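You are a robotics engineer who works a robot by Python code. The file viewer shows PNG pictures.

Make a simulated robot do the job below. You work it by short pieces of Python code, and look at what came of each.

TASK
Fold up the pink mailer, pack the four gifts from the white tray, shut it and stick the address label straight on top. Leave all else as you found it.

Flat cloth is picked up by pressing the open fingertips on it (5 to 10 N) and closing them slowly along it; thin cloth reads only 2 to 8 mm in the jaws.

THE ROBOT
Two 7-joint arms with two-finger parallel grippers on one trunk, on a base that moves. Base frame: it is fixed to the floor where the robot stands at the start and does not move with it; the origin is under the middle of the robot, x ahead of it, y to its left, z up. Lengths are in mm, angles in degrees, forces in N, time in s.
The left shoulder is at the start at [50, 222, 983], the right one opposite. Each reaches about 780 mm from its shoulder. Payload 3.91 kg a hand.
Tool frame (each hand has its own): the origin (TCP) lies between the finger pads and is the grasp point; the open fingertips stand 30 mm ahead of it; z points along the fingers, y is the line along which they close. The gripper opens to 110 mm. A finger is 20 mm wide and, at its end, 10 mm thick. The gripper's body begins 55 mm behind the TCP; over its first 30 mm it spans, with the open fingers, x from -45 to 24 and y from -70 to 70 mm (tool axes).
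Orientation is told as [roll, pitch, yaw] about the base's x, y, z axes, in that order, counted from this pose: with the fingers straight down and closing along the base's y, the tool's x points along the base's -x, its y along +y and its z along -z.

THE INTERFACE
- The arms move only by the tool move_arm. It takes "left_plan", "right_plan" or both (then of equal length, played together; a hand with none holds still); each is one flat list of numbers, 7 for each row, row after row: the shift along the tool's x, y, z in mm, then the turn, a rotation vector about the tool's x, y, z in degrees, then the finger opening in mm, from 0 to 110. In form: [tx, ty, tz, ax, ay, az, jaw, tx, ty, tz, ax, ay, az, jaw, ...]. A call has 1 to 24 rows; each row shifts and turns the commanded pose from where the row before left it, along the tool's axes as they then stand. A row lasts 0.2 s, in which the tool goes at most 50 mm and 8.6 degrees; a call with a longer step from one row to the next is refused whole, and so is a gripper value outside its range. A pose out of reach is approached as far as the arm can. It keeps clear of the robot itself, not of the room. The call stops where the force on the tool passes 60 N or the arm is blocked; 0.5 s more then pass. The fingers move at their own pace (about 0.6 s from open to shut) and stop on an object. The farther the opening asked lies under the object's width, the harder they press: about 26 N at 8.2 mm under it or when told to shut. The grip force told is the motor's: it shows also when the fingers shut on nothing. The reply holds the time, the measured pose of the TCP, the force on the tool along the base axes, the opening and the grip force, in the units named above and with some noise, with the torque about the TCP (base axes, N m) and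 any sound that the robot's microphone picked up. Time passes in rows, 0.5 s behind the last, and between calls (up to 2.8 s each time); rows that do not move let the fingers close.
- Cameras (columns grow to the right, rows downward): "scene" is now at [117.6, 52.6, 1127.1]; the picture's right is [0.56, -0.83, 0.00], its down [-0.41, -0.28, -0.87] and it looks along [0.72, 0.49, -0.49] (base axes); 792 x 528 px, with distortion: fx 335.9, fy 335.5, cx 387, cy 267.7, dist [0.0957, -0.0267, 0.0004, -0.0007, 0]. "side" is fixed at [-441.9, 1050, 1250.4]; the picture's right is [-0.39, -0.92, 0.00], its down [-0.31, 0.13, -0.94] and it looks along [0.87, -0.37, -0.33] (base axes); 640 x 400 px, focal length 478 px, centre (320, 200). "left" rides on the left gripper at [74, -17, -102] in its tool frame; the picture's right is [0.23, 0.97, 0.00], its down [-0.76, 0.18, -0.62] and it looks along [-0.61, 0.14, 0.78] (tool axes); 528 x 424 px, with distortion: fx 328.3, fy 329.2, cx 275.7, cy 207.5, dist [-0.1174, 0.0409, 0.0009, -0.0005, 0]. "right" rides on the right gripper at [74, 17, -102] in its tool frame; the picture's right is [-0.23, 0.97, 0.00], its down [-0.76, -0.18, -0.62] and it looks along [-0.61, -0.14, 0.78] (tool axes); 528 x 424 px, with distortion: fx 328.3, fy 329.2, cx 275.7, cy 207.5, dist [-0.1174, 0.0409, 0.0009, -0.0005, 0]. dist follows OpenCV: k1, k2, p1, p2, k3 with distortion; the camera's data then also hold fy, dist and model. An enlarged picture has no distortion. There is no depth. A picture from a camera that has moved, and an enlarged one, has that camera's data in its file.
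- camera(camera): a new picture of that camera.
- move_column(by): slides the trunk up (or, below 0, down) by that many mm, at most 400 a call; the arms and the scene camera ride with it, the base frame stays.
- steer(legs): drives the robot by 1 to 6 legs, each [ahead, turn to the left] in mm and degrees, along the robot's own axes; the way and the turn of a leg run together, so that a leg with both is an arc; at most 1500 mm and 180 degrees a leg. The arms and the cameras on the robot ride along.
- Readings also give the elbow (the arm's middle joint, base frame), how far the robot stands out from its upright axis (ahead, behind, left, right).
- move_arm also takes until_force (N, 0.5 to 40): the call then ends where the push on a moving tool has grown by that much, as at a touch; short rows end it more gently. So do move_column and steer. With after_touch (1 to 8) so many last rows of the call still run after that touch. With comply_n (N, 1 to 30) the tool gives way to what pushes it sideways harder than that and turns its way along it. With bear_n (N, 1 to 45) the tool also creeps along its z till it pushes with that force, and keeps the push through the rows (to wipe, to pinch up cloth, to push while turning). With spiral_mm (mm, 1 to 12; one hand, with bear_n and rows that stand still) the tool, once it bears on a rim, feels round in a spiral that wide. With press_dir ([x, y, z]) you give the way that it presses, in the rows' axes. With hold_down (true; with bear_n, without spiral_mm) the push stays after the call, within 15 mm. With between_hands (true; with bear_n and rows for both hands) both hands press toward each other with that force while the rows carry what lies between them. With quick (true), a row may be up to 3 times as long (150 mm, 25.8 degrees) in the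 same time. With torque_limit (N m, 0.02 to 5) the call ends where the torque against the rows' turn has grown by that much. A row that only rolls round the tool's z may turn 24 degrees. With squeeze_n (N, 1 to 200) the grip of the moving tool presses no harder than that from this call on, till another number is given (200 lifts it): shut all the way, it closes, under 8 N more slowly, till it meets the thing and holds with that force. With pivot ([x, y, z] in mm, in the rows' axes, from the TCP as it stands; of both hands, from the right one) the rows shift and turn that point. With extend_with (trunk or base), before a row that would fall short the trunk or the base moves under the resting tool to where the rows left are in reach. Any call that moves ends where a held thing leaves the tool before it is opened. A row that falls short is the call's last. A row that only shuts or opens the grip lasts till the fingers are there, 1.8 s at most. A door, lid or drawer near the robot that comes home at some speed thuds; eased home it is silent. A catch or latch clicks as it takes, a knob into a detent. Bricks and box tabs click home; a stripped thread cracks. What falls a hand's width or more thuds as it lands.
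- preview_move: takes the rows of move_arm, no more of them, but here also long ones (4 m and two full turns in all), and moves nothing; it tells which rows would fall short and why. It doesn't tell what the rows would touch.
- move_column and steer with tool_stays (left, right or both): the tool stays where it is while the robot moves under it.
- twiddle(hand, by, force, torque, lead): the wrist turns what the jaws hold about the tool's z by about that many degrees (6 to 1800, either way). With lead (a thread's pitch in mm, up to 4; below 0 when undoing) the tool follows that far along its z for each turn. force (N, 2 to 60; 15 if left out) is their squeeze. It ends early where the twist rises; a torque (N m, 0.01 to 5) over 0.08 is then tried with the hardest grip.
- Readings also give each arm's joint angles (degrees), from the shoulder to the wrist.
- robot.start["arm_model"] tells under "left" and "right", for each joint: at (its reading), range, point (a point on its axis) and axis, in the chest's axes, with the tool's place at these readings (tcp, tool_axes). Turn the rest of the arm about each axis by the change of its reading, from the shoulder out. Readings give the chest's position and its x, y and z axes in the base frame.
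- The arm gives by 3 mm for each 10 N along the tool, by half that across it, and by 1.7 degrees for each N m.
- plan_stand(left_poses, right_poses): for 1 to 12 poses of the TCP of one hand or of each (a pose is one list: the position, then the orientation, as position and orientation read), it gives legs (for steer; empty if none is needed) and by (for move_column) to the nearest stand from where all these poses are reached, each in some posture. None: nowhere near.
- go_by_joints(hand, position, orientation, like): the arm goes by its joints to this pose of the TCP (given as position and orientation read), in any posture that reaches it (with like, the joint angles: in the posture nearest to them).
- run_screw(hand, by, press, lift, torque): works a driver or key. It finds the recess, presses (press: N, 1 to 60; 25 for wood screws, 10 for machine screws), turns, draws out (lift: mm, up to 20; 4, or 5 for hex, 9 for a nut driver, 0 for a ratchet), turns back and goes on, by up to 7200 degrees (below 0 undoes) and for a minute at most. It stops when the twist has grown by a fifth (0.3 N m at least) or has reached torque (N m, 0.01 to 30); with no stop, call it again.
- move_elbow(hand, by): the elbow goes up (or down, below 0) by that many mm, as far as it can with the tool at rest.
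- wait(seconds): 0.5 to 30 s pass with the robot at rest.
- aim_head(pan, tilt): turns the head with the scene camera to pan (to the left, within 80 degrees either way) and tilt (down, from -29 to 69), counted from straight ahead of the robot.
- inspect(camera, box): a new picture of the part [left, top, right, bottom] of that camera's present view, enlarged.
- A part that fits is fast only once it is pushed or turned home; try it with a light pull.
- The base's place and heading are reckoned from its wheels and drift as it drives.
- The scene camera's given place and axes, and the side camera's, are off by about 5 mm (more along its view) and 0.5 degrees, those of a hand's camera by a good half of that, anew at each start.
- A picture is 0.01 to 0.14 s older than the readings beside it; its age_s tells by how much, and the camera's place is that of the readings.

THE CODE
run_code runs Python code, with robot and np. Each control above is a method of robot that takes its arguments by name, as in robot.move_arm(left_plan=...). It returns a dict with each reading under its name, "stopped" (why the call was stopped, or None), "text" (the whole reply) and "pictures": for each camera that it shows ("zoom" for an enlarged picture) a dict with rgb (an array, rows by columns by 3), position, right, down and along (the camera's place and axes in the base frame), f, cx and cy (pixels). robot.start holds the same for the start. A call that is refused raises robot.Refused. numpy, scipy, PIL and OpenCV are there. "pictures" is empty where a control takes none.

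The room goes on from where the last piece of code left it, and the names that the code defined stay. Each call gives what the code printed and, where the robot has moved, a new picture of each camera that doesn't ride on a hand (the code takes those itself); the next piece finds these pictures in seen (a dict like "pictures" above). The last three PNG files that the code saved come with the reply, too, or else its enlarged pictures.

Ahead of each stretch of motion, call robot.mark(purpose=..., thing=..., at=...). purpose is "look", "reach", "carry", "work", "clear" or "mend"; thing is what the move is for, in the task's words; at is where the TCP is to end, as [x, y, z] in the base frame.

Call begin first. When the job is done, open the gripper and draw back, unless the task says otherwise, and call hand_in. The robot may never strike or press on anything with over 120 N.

Request:
begin()

```text
The code runs in /workdir/runs/start0.
time: 0.0
left_position: [336.6, 395.2, 1005.9]
left_orientation: [0.0, -0.1, 0.1]
left_ft_force: [-0.1, 1.1, -0.2]
left_moment: [0.03, -0.02, 0.01]
left_gripper_width: 109.9
left_gripper_force: 0.1
left_joint angles: [-0.6, 118.1, 21.0, 102.7, 122.5, -101.3, 21.5]
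left_elbow: [71.0, 481.4, 1131.4]
right_position: [403.1, 8.5, 1104.7]
right_orientation: [0.1, 0.0, 0.0]
right_ft_force: [0.5, 0.6, -0.3]
right_moment: [-0.02, -0.01, -0.01]
right_gripper_width: 110.0
right_gripper_force: 0.0
right_joint angles: [126.7, 3.5, -81.3, 61.0, -60.5, 115.2, -112.9]
right_elbow: [285.5, -221.4, 1161.3]
trunk travel left (down, up): [-225.0, 257.0]
robot x, y, heading: [-1.5, 2.2, 0.0]
stands out: [448.0, 293.0, 552.0, 293.0]
chest position: [0.3, 0.7, 982.8]
chest axes: [[1.0, 0.0, 0.0], [0.0, 1.0, 0.0], [0.0, 0.0, 1.0]]
head pan, tilt: [34.2, 29.5]
at 0 s; pictures: scene, side
```

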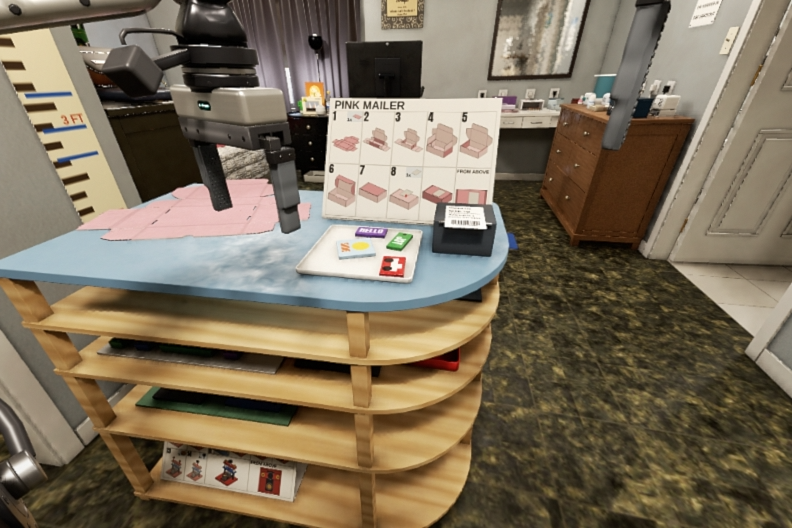

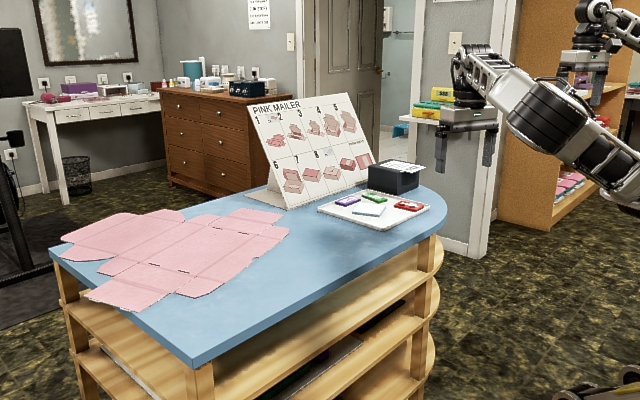

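```python
import numpy as np, cv2
from PIL import Image
print(robot.start.keys())
for k,v in robot.start.items():
    if k not in('pictures','text'): print(k,v)
for k,v in robot.start['pictures'].items(): print(k,{a:b for a,b in v.items() if a!='rgb'})
def save(p,name):
    Image.fromarray(np.asarray(p['rgb']).astype(np.uint8)).save(name)
r=robot.inspect(camera='scene',box=[318,90,508,230]); save(r['pictures']['zoom'],'a.png'); print(r['text'])
r=robot.inspect(camera='side',box=[40,190,300,330]); save(r['pictures']['zoom'],'b.png')
r=robot.inspect(camera='scene',box=[280,190,510,300]); save(r['pictures']['zoom'],'c.png')
```

```text
dict_keys(['stopped', 'text', 'time', 'left_position', 'left_orientation', 'left_ft_force', 'left_moment', 'left_gripper_width', 'left_gripper_force', 'left_joint angles', 'left_elbow', 'right_position', 'right_orientation', 'right_ft_force', 'right_moment', 'right_gripper_width', 'right_gripper_force', 'right_joint angles', 'right_elbow', 'trunk travel left (down, up)', 'robot x, y, heading', 'stands out', 'chest position', 'chest axes', 'head pan, tilt', 'pictures', 'arm_model'])
stopped None
time 0.0
left_position [336.6, 395.2, 1005.9]
left_orientation [0.0, -0.1, 0.1]
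left_ft_force [-0.1, 1.1, -0.2]
left_moment [0.03, -0.02, 0.01]
left_gripper_width 109.9
left_gripper_force 0.1
left_joint angles [-0.6, 118.1, 21.0, 102.7, 122.5, -101.3, 21.5]
left_elbow [71.0, 481.4, 1131.4]
right_position [403.1, 8.5, 1104.7]
right_orientation [0.1, 0.0, 0.0]
right_ft_force [0.5, 0.6, -0.3]
right_moment [-0.02, -0.01, -0.01]
right_gripper_width 110.0
right_gripper_force 0.0
right_joint angles [126.7, 3.5, -81.3, 61.0, -60.5, 115.2, -112.9]
right_elbow [285.5, -221.4, 1161.3]
trunk travel left (down, up) [-225.0, 257.0]
robot x, y, heading [-1.5, 2.2, 0.0]
stands out [448.0, 293.0, 552.0, 293.0]
chest position [0.3, 0.7, 982.8]
chest axes [[1.0, 0.0, 0.0], [0.0, 1.0, 0.0], [0.0, 0.0, 1.0]]
head pan, tilt [34.2, 29.5]
arm_model {'left': {'at': [-0.61, 118.1, 21.02, 102.71, 122.49, -101.26, 21.54], 'range': [[-66.0, 170.0], [-23.0, 147.0], [-147.0, 147.0], [2.0, 144.0], [-164.0, 164.0], [-115.0, 115.0], [-172.0, 172.0]], 'point': [[50.0, 157.8, 0.0], [50.0, 222.2, 0.0], [50.4, 301.0, 42.0], [70.2, 481.4, 146.3], [158.6, 464.8, 174.8], [337.3, 394.5, 213.1], [337.3, 394.5, 158.1]], 'axis': [[0.0, -1.0, 0.0], [0.9999, 0.0, -0.0107], [-0.005, -0.8822, -0.4709], [0.3499, 0.4396, -0.8272], [-0.9127, 0.3589, -0.1953], [-0.3659, -0.9306, -0.0001], [-0.0001, 0.0, 1.0]], 'slides': [False, False, False, False, False, False, False], 'tcp': [337.3, 394.5, 23.1], 'tool_axes': [[-1.0, -0.0014, -0.0001], [-0.0014, 1.0, 0.0], [0.0001, 0.0, -1.0]]}, 'right': {'at': [126.66, 3.49, -81.29, 60.99, -60.53, 115.16, -112.86], 'range': [[-66.0, 170.0], [-23.0, 147.0], [-147.0, 147.0], [2.0, 144.0], [-164.0, 164.0], [-115.0, 115.0], [-172.0, 172.0]], 'point': [[50.0, -157.8, 0.0], [50.0, -222.2, 0.0], [121.5, -227.7, 53.2], [287.5, -220.6, 180.5], [334.3, -154.5, 228.7], [403.1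, 8.7, 312.3], [403.1, 8.8, 257.3]], 'axis': [[0.0, -1.0, 0.0], [0.597, 0.0, -0.8022], [0.8008, -0.0609, 0.5959], [-0.5975, -0.1512, 0.7875], [0.3515, 0.8333, 0.4267], [-0.9214, 0.3886, 0.0003], [0.0004, 0.0017, -1.0]], 'slides': [False, False, False, False, False, False, False], 'tcp': [403.2, 9.0, 122.3], 'tool_axes': [[-1.0, 0.0001, -0.0004], [0.0001, 1.0, 0.0017], [0.0004, 0.0017, -1.0]]}}
scene {'position': array([ 117.6,   52.6, 1127.1]), 'right': array([ 0.5614, -0.8276,  0.    ]), 'down': array([-0.4081, -0.2768, -0.87  ]), 'along': array([ 0.72  ,  0.4884, -0.4931]), 'f': 335.9, 'cx': 387.0, 'cy': 267.7, 'fy': 335.5, 'dist': array([ 0.0957, -0.0267,  0.0004, -0.0007,  0.    ]), 'model': 'radial', 'age_s': 0.051}
right {'position': array([ 329.3,   26.1, 1206.3]), 'right': array([2.263e-01, 9.741e-01, 9.000e-04]), 'down': array([ 0.762 , -0.1775,  0.6227]), 'along': array([ 0.6068, -0.1403, -0.7824]), 'f': 328.3, 'cx': 275.7, 'cy': 207.5, 'fy': 329.2, 'dist': array([-0.1174,  0.0409,  0.0009, -0.0005,  0.    ]), 'model': 'radial', 'age_s': 0.051}
left {'position': array([ 264.5,  377.2, 1108.1]), 'right': array([-2.316e-01,  9.728e-01, -7.000e-04]), 'down': array([0.7609, 0.1817, 0.623 ]), 'along': array([ 0.6062,  0.1438, -0.7823]), 'f': 328.3, 'cx': 275.7, 'cy': 207.5, 'fy': 329.2, 'dist': array([-0.1174,  0.0409,  0.0009, -0.0005,  0.    ]), 'model': 'radial', 'age_s': 0.044}
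side {'position': array([-441.9, 1050. , 1250.4]), 'right': array([-0.3929, -0.9196,  0.    ]), 'down': array([-0.3064,  0.1309, -0.9429]), 'along': array([ 0.867 , -0.3704, -0.3332]), 'f': 478.2, 'cx': 320.0, 'cy': 200.0, 'age_s': 0.079}
3.84 times; it has an f, cx and cy of its own
at 0 s; pictures: a.png, b.png, c.png
```

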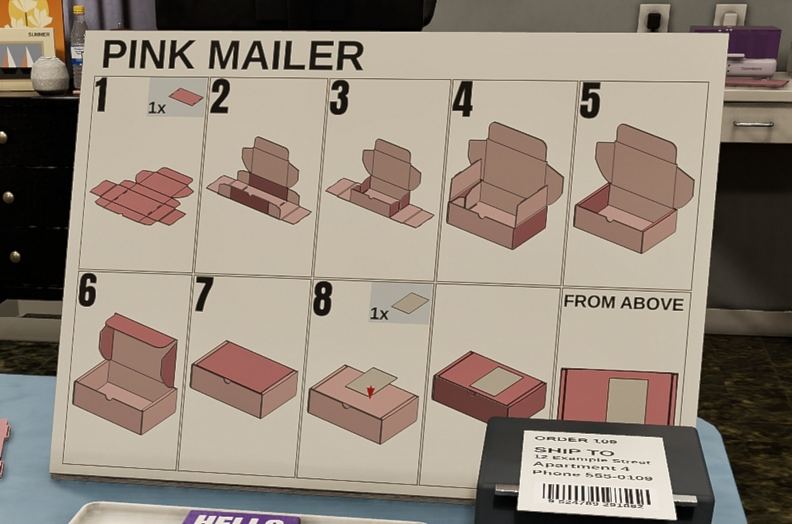

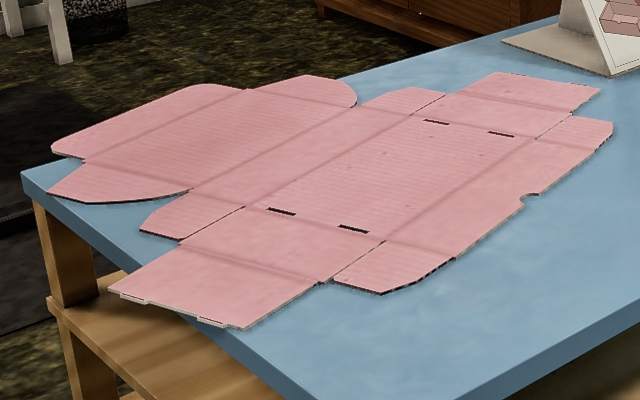

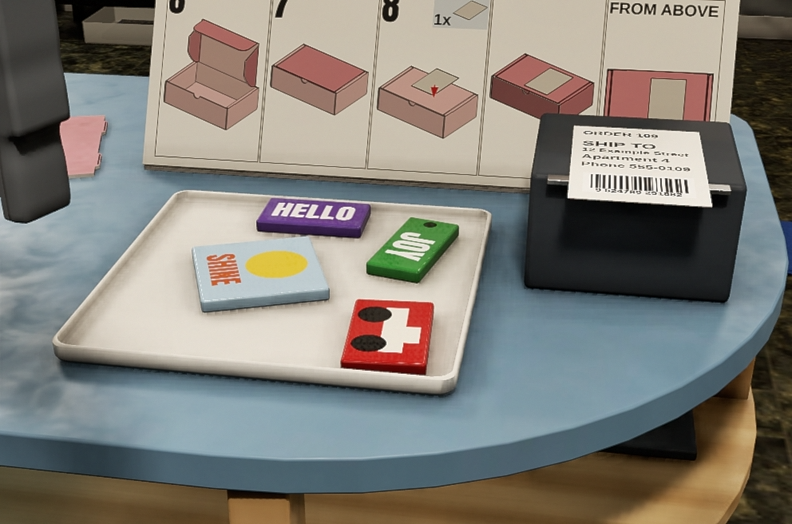

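```python
r=robot.inspect(camera='scene',box=[325,105,415,165]); save(r['pictures']['zoom'],'a.png')
r=robot.inspect(camera='scene',box=[410,105,500,165]); save(r['pictures']['zoom'],'b.png')
r=robot.inspect(camera='side',box=[260,110,380,205]); save(r['pictures']['zoom'],'c.png')
```

```text
at 0 s; pictures: a.png, b.png, c.png
```

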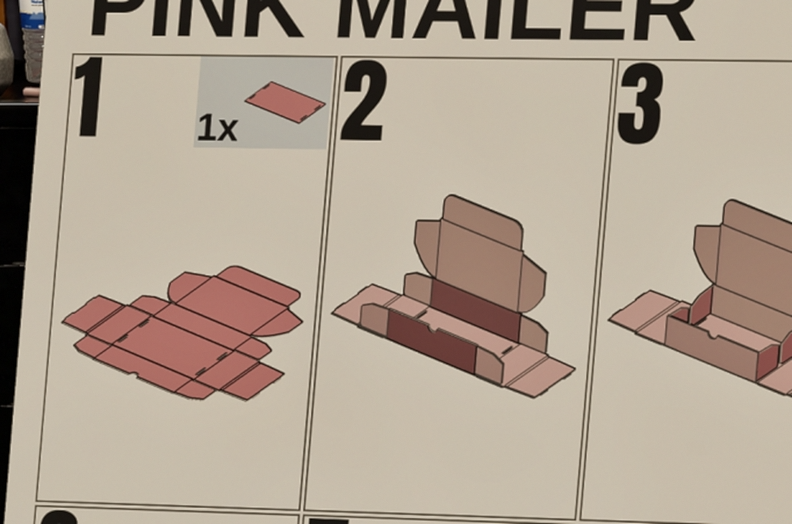

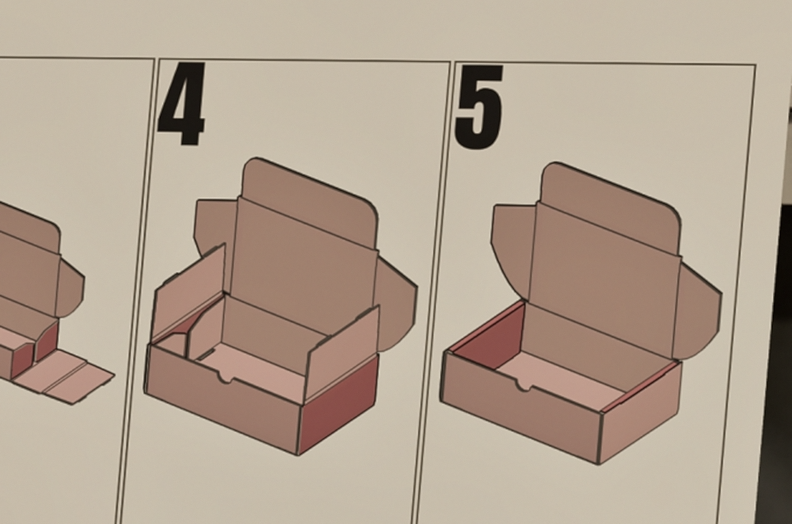

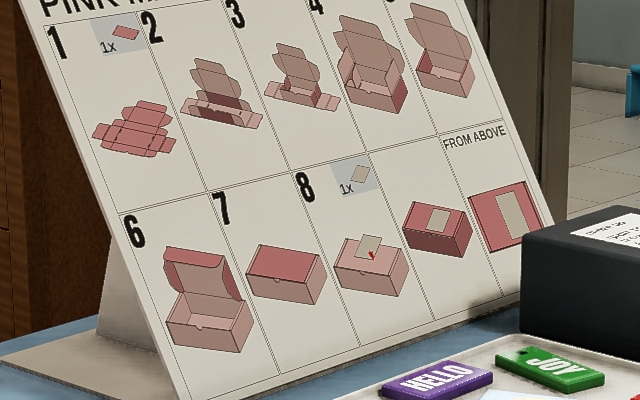

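```python
r=robot.camera(camera='left'); L0=r['pictures']['left']; save(L0,'a.png')
r=robot.camera(camera='right'); R0=r['pictures']['right']; save(R0,'b.png')
r=robot.inspect(camera='scene',box=[410,160,500,220]); save(r['pictures']['zoom'],'c.png')
```

```text
at 0 s; pictures: a.png, b.png, c.png
```

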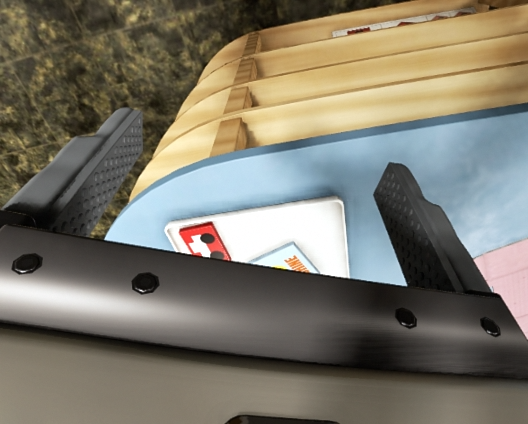

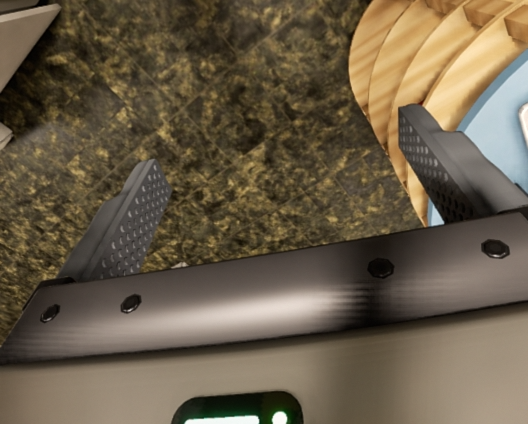

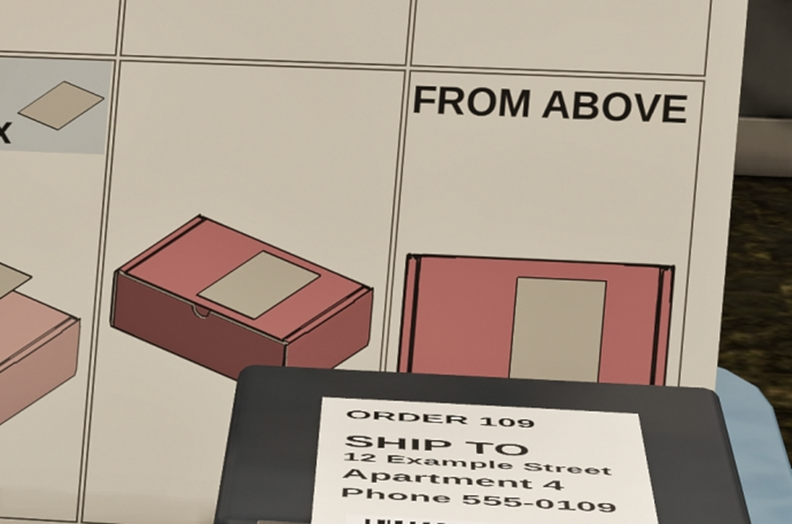

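```python
def ray(p,u,v):
    f=p['f']; fy=p.get('fy',f)
    if 'dist' in p and p['dist'] is not None and np.any(p['dist']):
        K=np.array([[f,0,p['cx']],[0,fy,p['cy']],[0,0,1]],float)
        xy=cv2.undistortPointsIter(np.array([[[u,v]]],float),K,np.array(p['dist'],float),None,None,(cv2.TERM_CRITERIA_COUNT|cv2.TERM_CRITERIA_EPS,100,1e-9))[0,0]
    else: xy=np.array([(u-p['cx'])/f,(v-p['cy'])/fy])
    d=np.array(p['along'])+xy[0]*np.array(p['right'])+xy[1]*np.array(p['down'])
    return np.array(p['position'],float), d/np.linalg.norm(d)
def proj(p,P):
    P=np.atleast_2d(np.array(P,float))-np.array(p['position'])
    x=P@np.array(p['right']);y=P@np.array(p['down']);z=P@np.array(p['along'])
    x=x/z;y=y/z
    if 'dist' in p and p['dist'] is not None and np.any(p['dist']):
        k1,k2,p1,p2,k3=p['dist']; r2=x*x+y*y; s=1+k1*r2+k2*r2*r2+k3*r2**3
        x,y=x*s+2*p1*x*y+p2*(r2+2*x*x), y*s+p1*(r2+2*y*y)+2*p2*x*y
    return np.stack([p['cx']+p['f']*x,p['cy']+p.get('fy',p['f'])*y],1)
def onz(p,u,v,z):
    o,d=ray(p,u,v); return o+d*(z-o[2])/d[2]
def tri(*obs):
    A=np.zeros((3,3));b=np.zeros(3);R=[]
    for p,u,v in obs:
        o,d=ray(p,u,v); M=np.eye(3)-np.outer(d,d);A+=M;b+=M@o;R.append((o,M))
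    X=np.linalg.solve(A,b); return X,[round(float(np.linalg.norm(M@(X-o))),1) for o,M in R]
np.set_printoptions(precision=1,suppress=True)
def zoom(cam,box,name=None):
    z=robot.inspect(camera=cam,box=[int(round(b)) for b in box])['pictures']['zoom']
    if name: save(z,name)
    return z
Z1=zoom('scene',[70,160,200,250],'a.png')
Z2=zoom('scene',[190,160,320,250],'b.png')
Z3=zoom('side',[40,190,300,330],'c.png')
print({a:b for a,b in Z1.items() if a!='rgb'})
```

```text
{'position': array([ 117.6,   52.6, 1127.1]), 'right': array([ 0.6, -0.8,  0. ]), 'down': array([-0.4, -0.3, -0.9]), 'along': array([ 0.7,  0.5, -0.5]), 'f': 2007.1, 'cx': 1829.2, 'cy': 623.9, 'age_s': 0.051}
at 0 s; pictures: a.png, b.png, c.png
```

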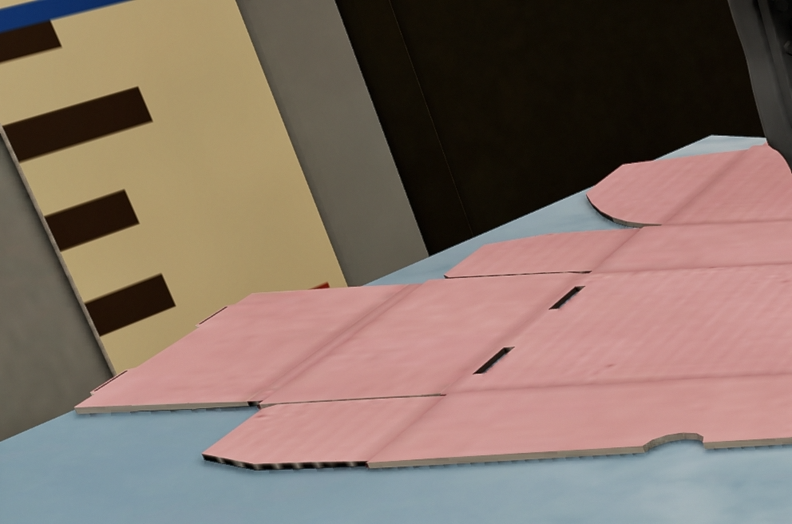

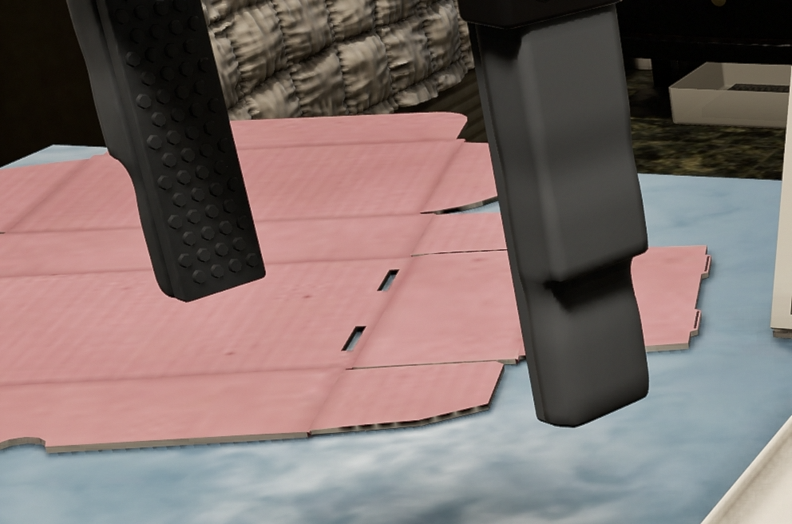

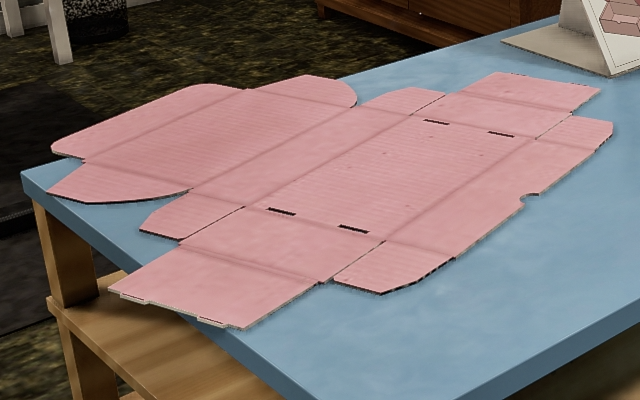

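```python
for a in [((Z1,494,360),(Z3,354,228)),((Z1,567,297),(Z3,281,211)),((Z2,354,338),(Z3,501,134)),((Z2,388,281),(Z3,436,121)),((Z1,76,408),(Z3,243,327)),((Z1,203,455),(Z3,334,278)),((Z1,712,135),(Z3,21,172)),((Z2,706,246),(Z3,497,72))]:
    print(tri(*a))
S0=robot.start['pictures']['scene']; D0=robot.start['pictures']['side']
def ortho(ps,z,xr,yr,s=1.0,name=None,grid=50):
    # top view: up = +x, left = +y
    xs=np.arange(xr[1],xr[0],-1/s); ys=np.arange(yr[1],yr[0],-1/s)
    X,Y=np.meshgrid(xs,ys,indexing='ij'); P=np.stack([X.ravel(),Y.ravel(),np.full(X.size,z)],1)
    out=np.zeros(X.shape+(3,),np.uint8)
    for p in ps:
        uv=proj(p,P).reshape(X.shape+(2,)).astype(np.float32)
        im=np.asarray(p['rgb']).astype(np.uint8)
        w=cv2.remap(im,uv[...,0],uv[...,1],cv2.INTER_CUBIC)
        fr=((P-np.array(p['position']))@np.array(p['along'])).reshape(X.shape)>0
        m=(uv[...,0]>=0)&(uv[...,0]<im.shape[1]-1)&(uv[...,1]>=0)&(uv[...,1]<im.shape[0]-1)&fr
        out[m]=w[m]
    if grid:
        o=out.copy()
        for x in range(int(np.ceil(xr[0]/grid))*grid,int(xr[1]),grid):
            r=int((xr[1]-x)*s); cv2.line(o,(0,r),(o.shape[1],r),(0,255,255),1); cv2.putText(out,str(x),(2,r-2),0,0.4,(255,255,0),1);cv2.putText(o,str(x),(2,r-2),0,0.4,(255,255,0),1)
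        for y in range(int(np.ceil(yr[0]/grid))*grid,int(yr[1]),grid):
            c=int((yr[1]-y)*s); cv2.line(o,(c,0),(c,o.shape[0]),(0,255,255),1); cv2.putText(out,str(y),(c+2,10),0,0.4,(255,255,0),1);cv2.putText(o,str(y),(c+2,10),0,0.4,(255,255,0),1)
        out=(0.7*out+0.3*o).astype(np.uint8)
    if name: Image.fromarray(out).save(name)
    return out
```

```text
(array([455.1, 965.4, 800.7]), [5.3, 5.3])
(array([ 512.1, 1017.2,  800.2]), [5.7, 5.7])
(array([597.4, 806.2, 801.2]), [6.3, 6.3])
(array([654.3, 857.3, 801. ]), [5.9, 5.9])
(array([ 337. , 1057.9,  799.3]), [4.6, 4.6])
(array([357.8, 990.1, 799.9]), [6.2, 6.2])
(array([ 701.5, 1228.2,  795. ]), [7.3, 7.3])
(array([772.3, 765.3, 801. ]), [7.6, 7.6])
at 0 s; pictures: none, as the robot has not moved
```

```python
Zs=[zoom('side',[x,y,x+160,y+100]) for x in (30,150,290) for y in (150,230,300)]
ortho([D0]+Zs,800,(150,1050),(200,1350),0.9,'a.png')
Zc=[zoom('scene',[x,y,x+150,y+100]) for x in (0,120,250,380) for y in (160,230)]
ortho([S0]+Zc,800,(150,1050),(200,1350),0.9,'b.png');
```

```text
at 0 s; pictures: a.png, b.png
```

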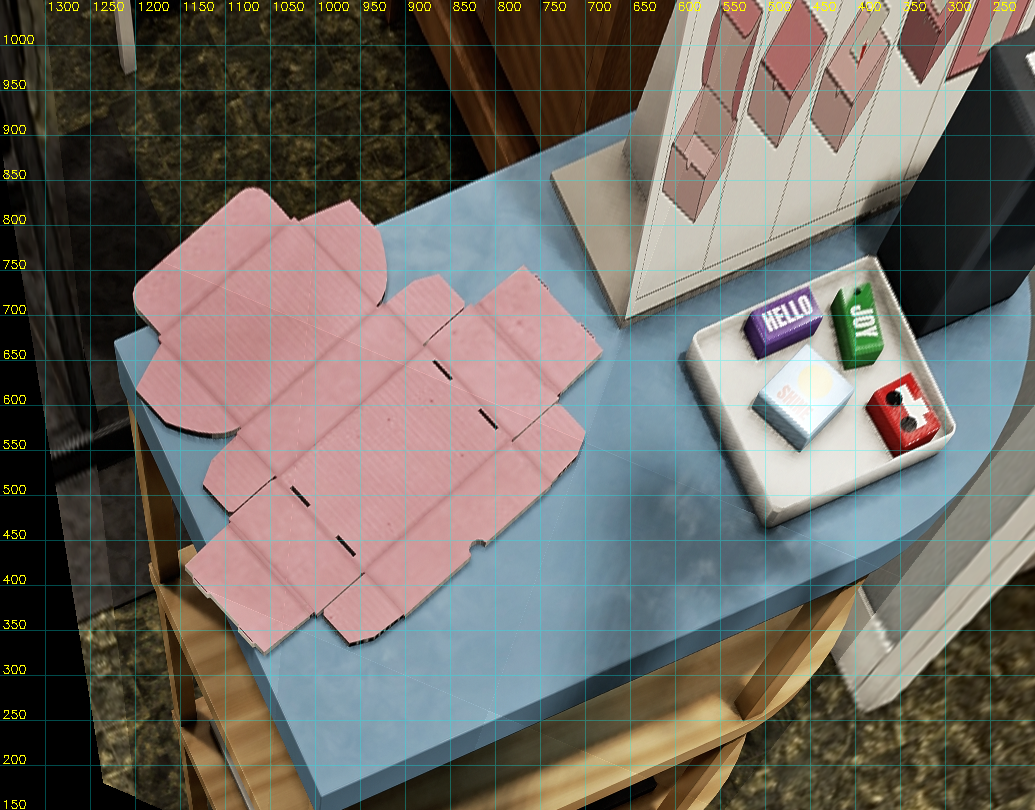

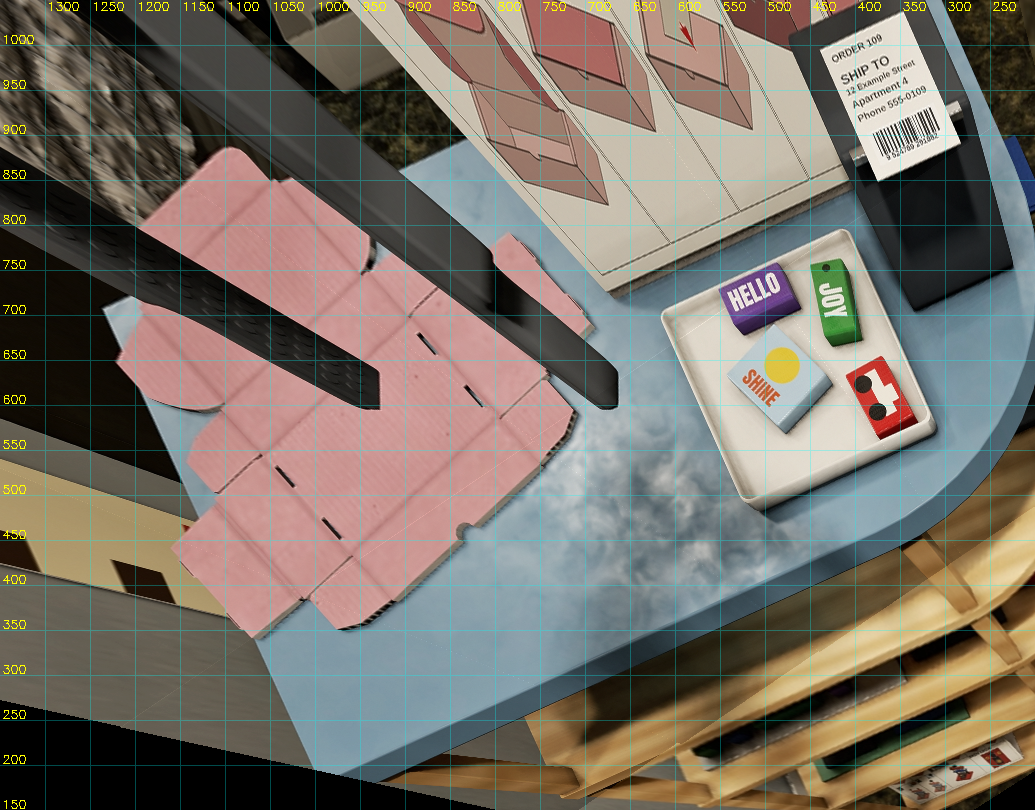

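```python
zoom('side',[75,255,180,320],'a.png')
zoom('side',[160,240,265,305],'b.png')
zoom('side',[200,195,305,260],'c.png');
```

```text
at 0 s; pictures: a.png, b.png, c.png
```

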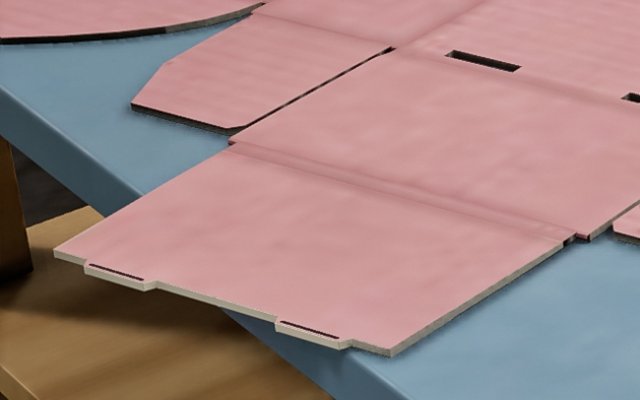

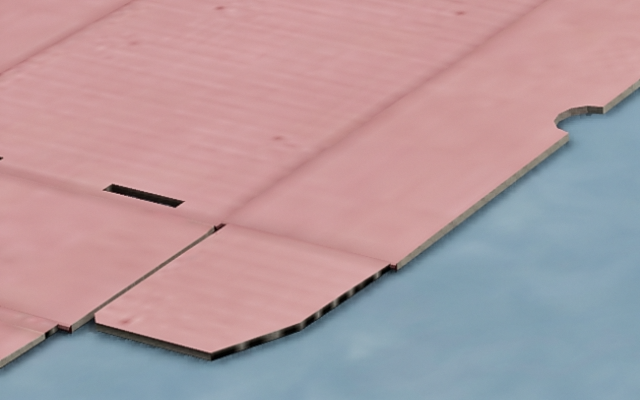

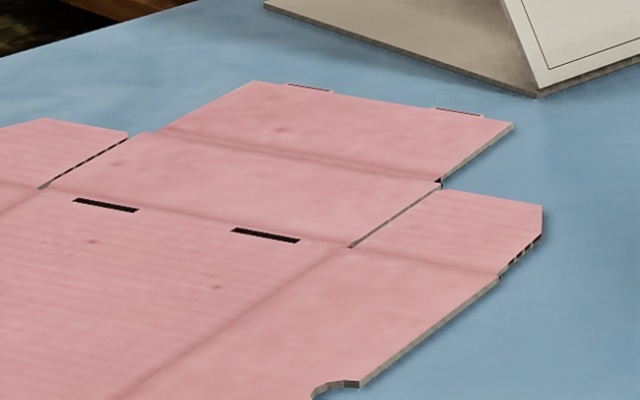

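```python
Zs6=[zoom('side',[x,y,x+105,y+65]) for x in (45,125,205) for y in (195,250)]
def orthof(ps,O,th,z,ur,vr,s=1.0,name=None,grid=20):
    c,sn=np.cos(np.radians(th)),np.sin(np.radians(th))
    qs=[]
    Rz=np.array([[c,sn,0],[-sn,c,0],[0,0,1]])
    for p in ps:
        q=dict(p); q['position']=Rz@(np.array(p['position'])-np.array([O[0],O[1],0]))
        for k in('right','down','along'): q[k]=Rz@np.array(p[k])
        qs.append(q)
    return ortho(qs,z,ur,vr,s,name,grid)
sl=[onz(Z3,*a,801) for a in [(354,228),(281,211),(501,134),(436,121)]]
O=np.mean(sl,0); d=(sl[0]+sl[1]-sl[2]-sl[3])/2; th=np.degrees(np.arctan2(d[1],d[0]))-90
print(O,th,np.linalg.norm(d))
orthof([D0]+Zs+Zs6,O,th,801,(-160,360),(-280,280),2,'a.png',20);
```

```text
[540.3 912.5 801. ] 41.729412525138144 211.0872624549288
at 0 s; pictures: a.png
```

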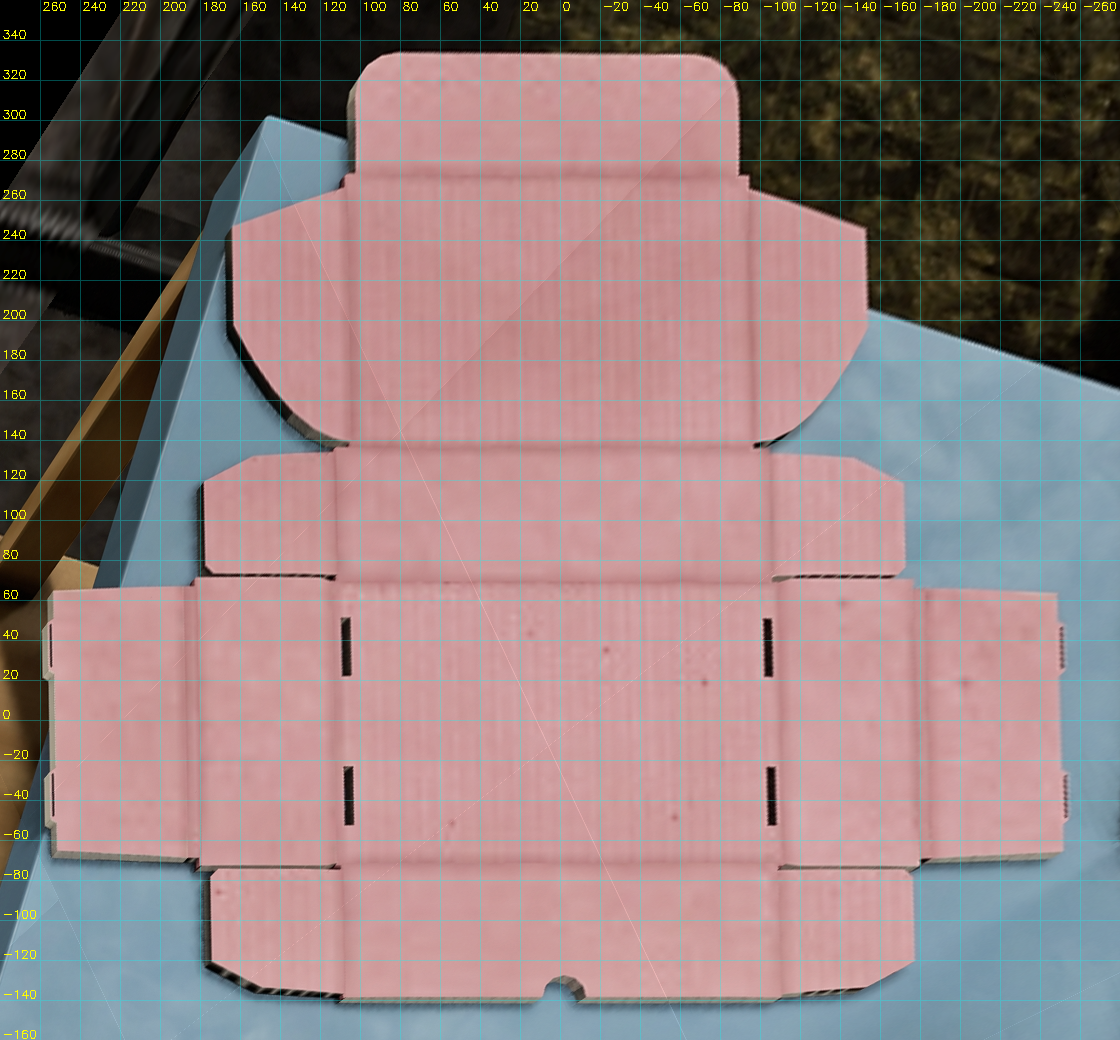

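```python
zoom('side',[480,300,640,400],'a.png')
zoom('scene',[0,350,260,528],'b.png')
zA=zoom('side',[130,310,270,400],'c.png')
print(robot.plan_stand(left_poses=[[300,950,850,0,0,23]],right_poses=[[330,800,850,0,0,23],[600,430,850,0,0,23]])['text'])
```

```text
legs: [[0.0, -90.0], [-525.0, 0.0], [0.0, 120.0]]
by: 0.0
at 0 s; pictures: scene, side, a.png, b.png, c.png
```

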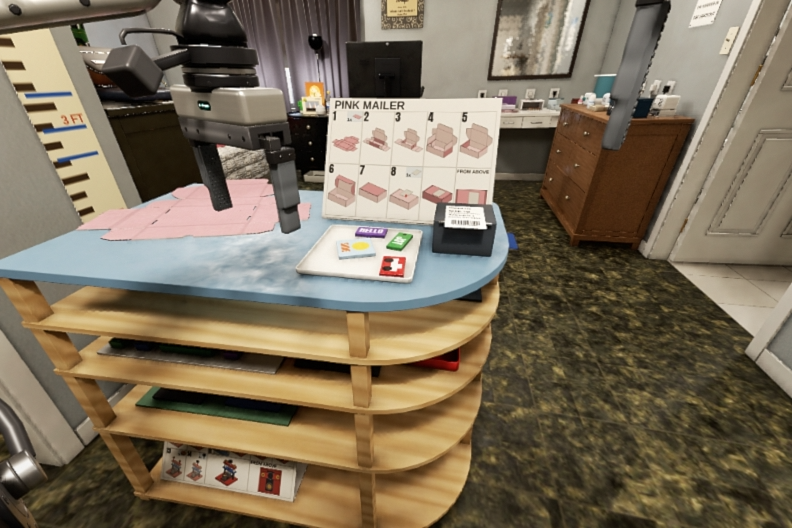

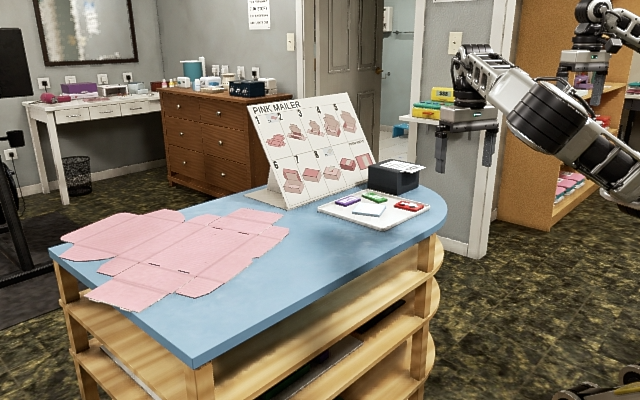

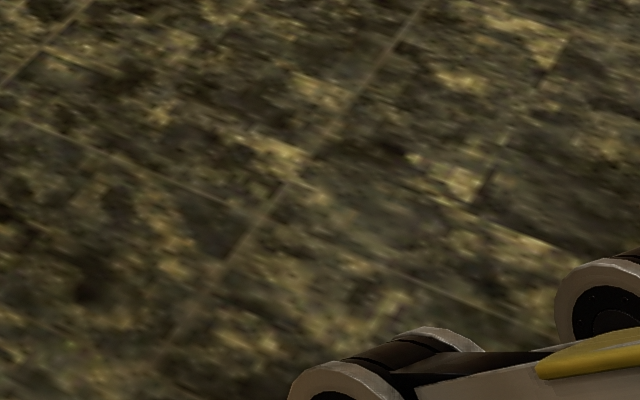

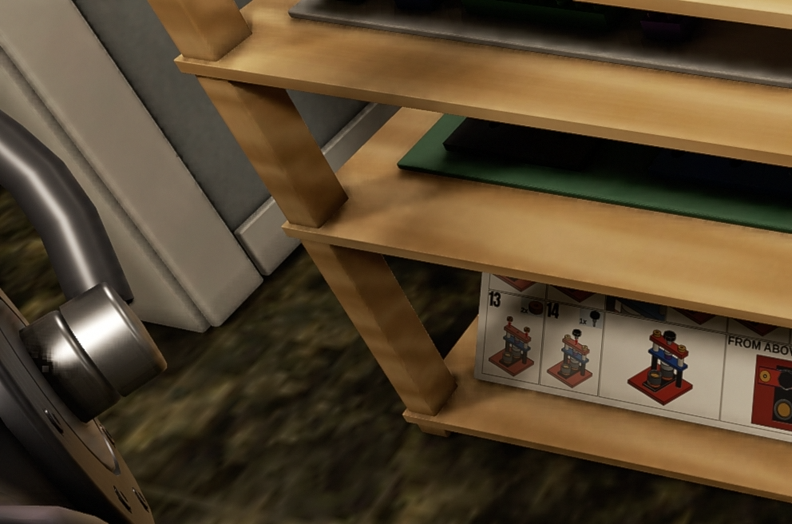

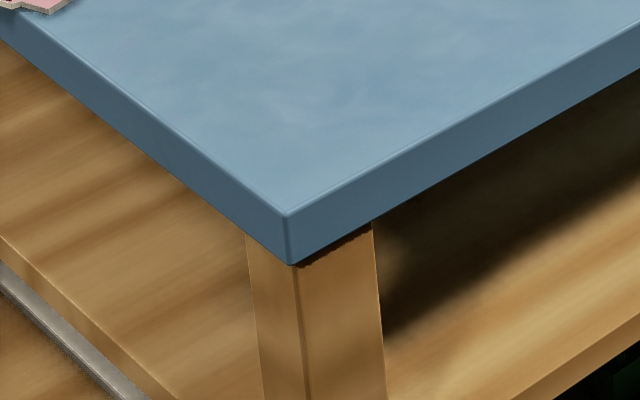

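```python
zb=zoom('scene',[0,350,260,528])
for uv in [(265,275),(210,332),(130,320),(320,225),(410,430),(790,505)]:
    print(uv,onz(zb,*uv,0))
C=onz(zA,286,215,798); F=onz(zA,639,22,798); Lf=onz(zA,0,12,798)
print(C,F,Lf, onz(Z3,21,172,798), onz(D0,420,236,798))
Cb=onz(Z3,21,172,798)
print(np.degrees(np.arctan2(*(Cb-C)[[1,0]])), np.degrees(np.arctan2(*(C-F)[[1,0]]))-90)
ortho([D0],0,(-400,1600),(-600,1800),0.4,'a.png',200)
ortho([S0],0,(-400,1600),(-600,1800),0.4,'b.png',200);
```

```text
(265, 275) [ 174.  1330.9    0. ]
(210, 332) [ 110.2 1301.     0. ]
(130, 320) [  64.5 1393.4    0. ]
(320, 225) [ 240.5 1352.8    0. ]
(410, 430) [ 185.9 1002.6    0. ]
(790, 505) [361.1 620.    0. ]
[168.2 992.8 798. ] [231.2 851.  798. ] [ 334.  1074.1  798. ] [ 674.5 1223.9  798. ] [410.7 431.2 798. ]
24.528765467235147 23.97708193625695
at 0 s; pictures: a.png, b.png
```

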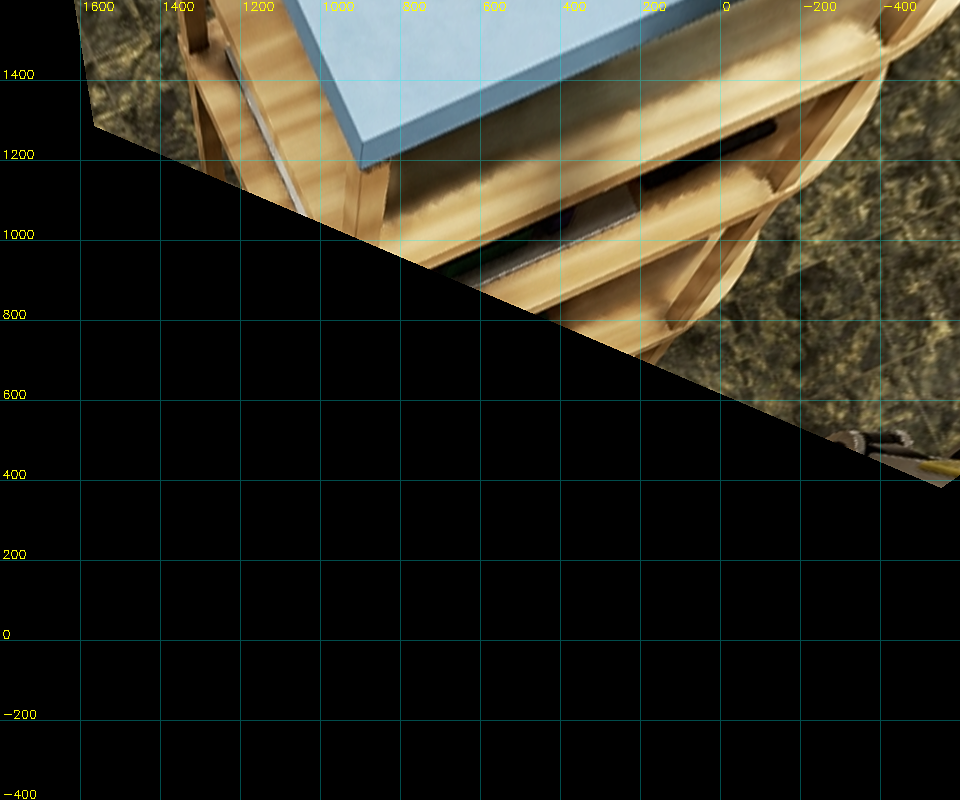

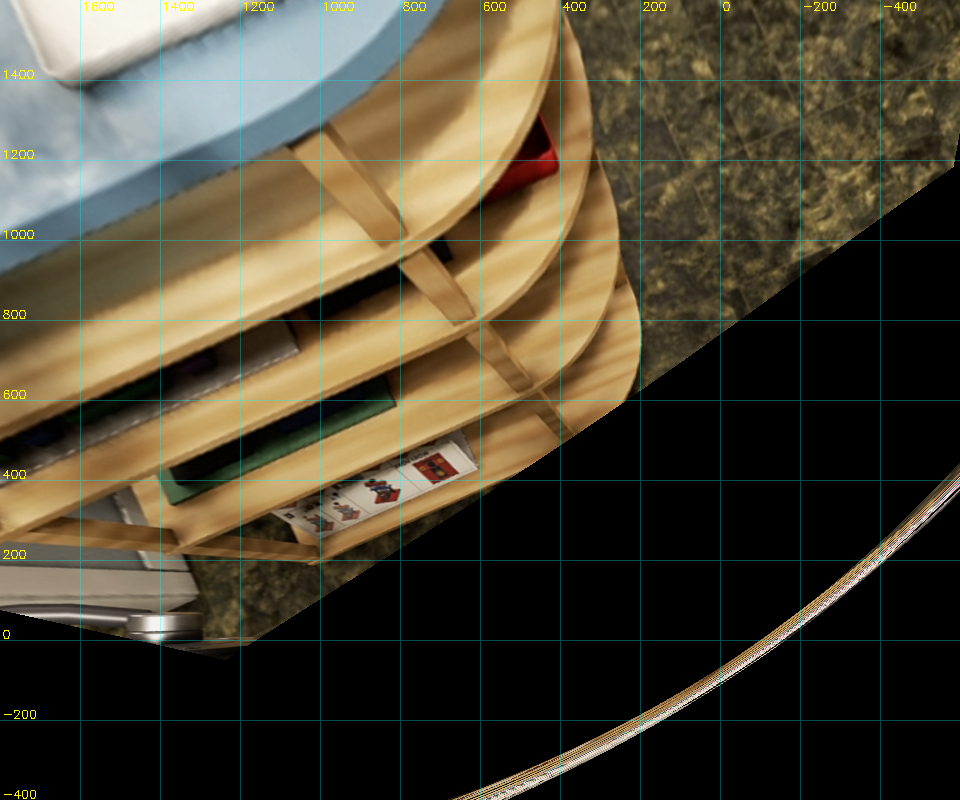

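```python
robot.mark(purpose="look",thing="the way to the pink mailer",at=[336.6,395.2,1005.9])
r=robot.aim_head(pan=75,tilt=55); print(r['text'])
```

```text
time: 1.5
left_position: [336.6, 395.2, 1005.9]
left_orientation: [0.0, -0.1, 0.1]
left_ft_force: [0.0, -0.7, -0.5]
left_moment: [0.04, 0.0, 0.0]
left_gripper_width: 109.9
left_gripper_force: 0.1
left_joint angles: [-0.6, 118.1, 21.0, 102.7, 122.5, -101.3, 21.5]
left_elbow: [71.0, 481.4, 1131.4]
right_position: [403.1, 8.5, 1104.7]
right_orientation: [0.1, 0.0, 0.0]
right_ft_force: [0.6, -1.4, 0.1]
right_moment: [-0.02, -0.02, 0.0]
right_gripper_width: 110.0
right_gripper_force: 0.0
right_joint angles: [126.7, 3.5, -81.3, 61.0, -60.5, 115.2, -112.9]
right_elbow: [285.5, -221.4, 1161.3]
trunk travel left (down, up): [-225.0, 257.0]
robot x, y, heading: [-1.5, 2.2, 0.0]
stands out: [448.0, 293.0, 552.0, 293.0]
chest position: [0.3, 0.7, 982.8]
chest axes: [[1.0, 0.0, 0.0], [0.0, 1.0, 0.0], [0.0, 0.0, 1.0]]
head pan, tilt: [74.9, 55.0]
at 1 s; pictures: scene, side
```

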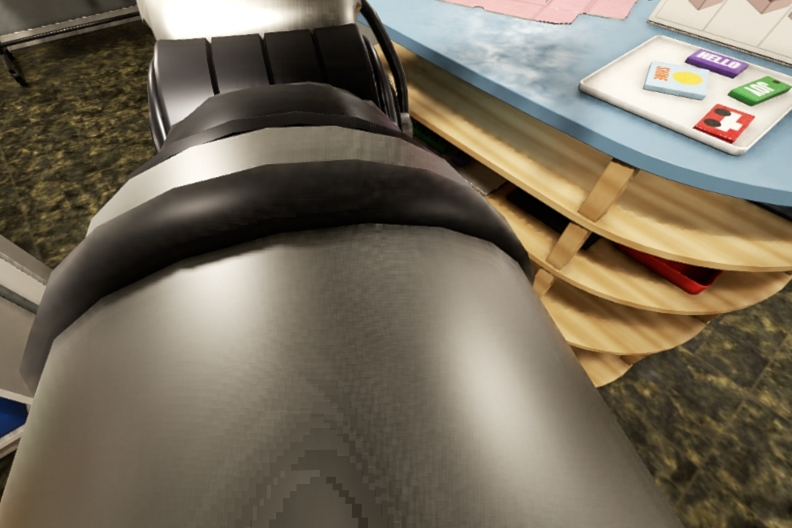

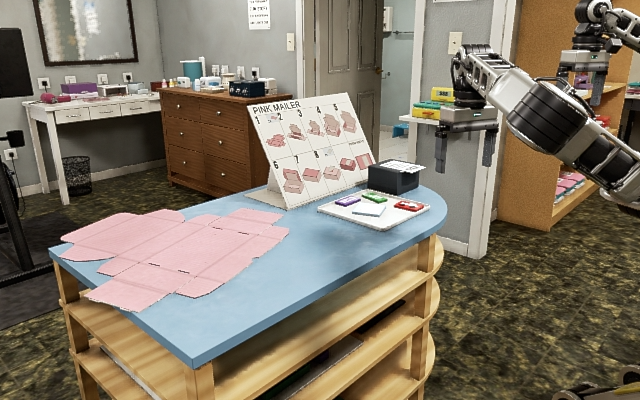

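```python
S1=seen['scene']; print({a:b for a,b in S1.items() if a!='rgb'})
for uv in [(0,235),(55,270),(20,365),(10,450),(20,84),(140,18),(100,200),(50,250)]:
    print(uv,onz(S1,*uv,0),onz(S1,*uv,400),onz(S1,*uv,800))
zoom('scene',[0,210,120,470],'a.png')
zoom('scene',[0,0,200,130],'b.png')
ortho([S1],0,(-1600,1000),(-600,2400),0.33,'c.png',200);
```

```text
{'position': array([  59.4,   71.6, 1089.2]), 'right': array([ 1. , -0.3,  0. ]), 'down': array([-0.2, -0.8, -0.6]), 'along': array([ 0.1,  0.6, -0.8]), 'f': 335.9, 'cx': 387.0, 'cy': 267.7, 'fy': 335.5, 'dist': array([ 0.1, -0. ,  0. , -0. ,  0. ]), 'model': 'radial', 'age_s': 0.027}
(0, 235) [-1167.3  1355.2     0. ] [-716.8  883.8  400. ] [-266.3  412.4  800. ]
(55, 270) [-931.2 1117.9    0. ] [-567.4  733.7  400. ] [-203.6  349.4  800. ]
(20, 365) [-935.   748.3    0. ] [-569.8  499.8  400. ] [-204.6  251.3  800. ]
(10, 450) [-883.9  491.3    0. ] [-537.5  337.2  400. ] [-191.  183.  800.]
(20, 84) [-1421.5  2582.9     0. ] [-877.7 1660.6  400. ] [-333.8  738.4  800. ]
(140, 18) [-891.  3405.7    0. ] [-542.  2181.3  400. ] [-193.   956.9  800. ]
(100, 200) [-848.9 1477.8    0. ] [-515.3  961.4  400. ] [-181.8  445.   800. ]
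(50, 250) [-972. 1226.    0.] [-593.2  802.   400. ] [-214.4  378.1  800. ]
at 1 s; pictures: a.png, b.png, c.png
```

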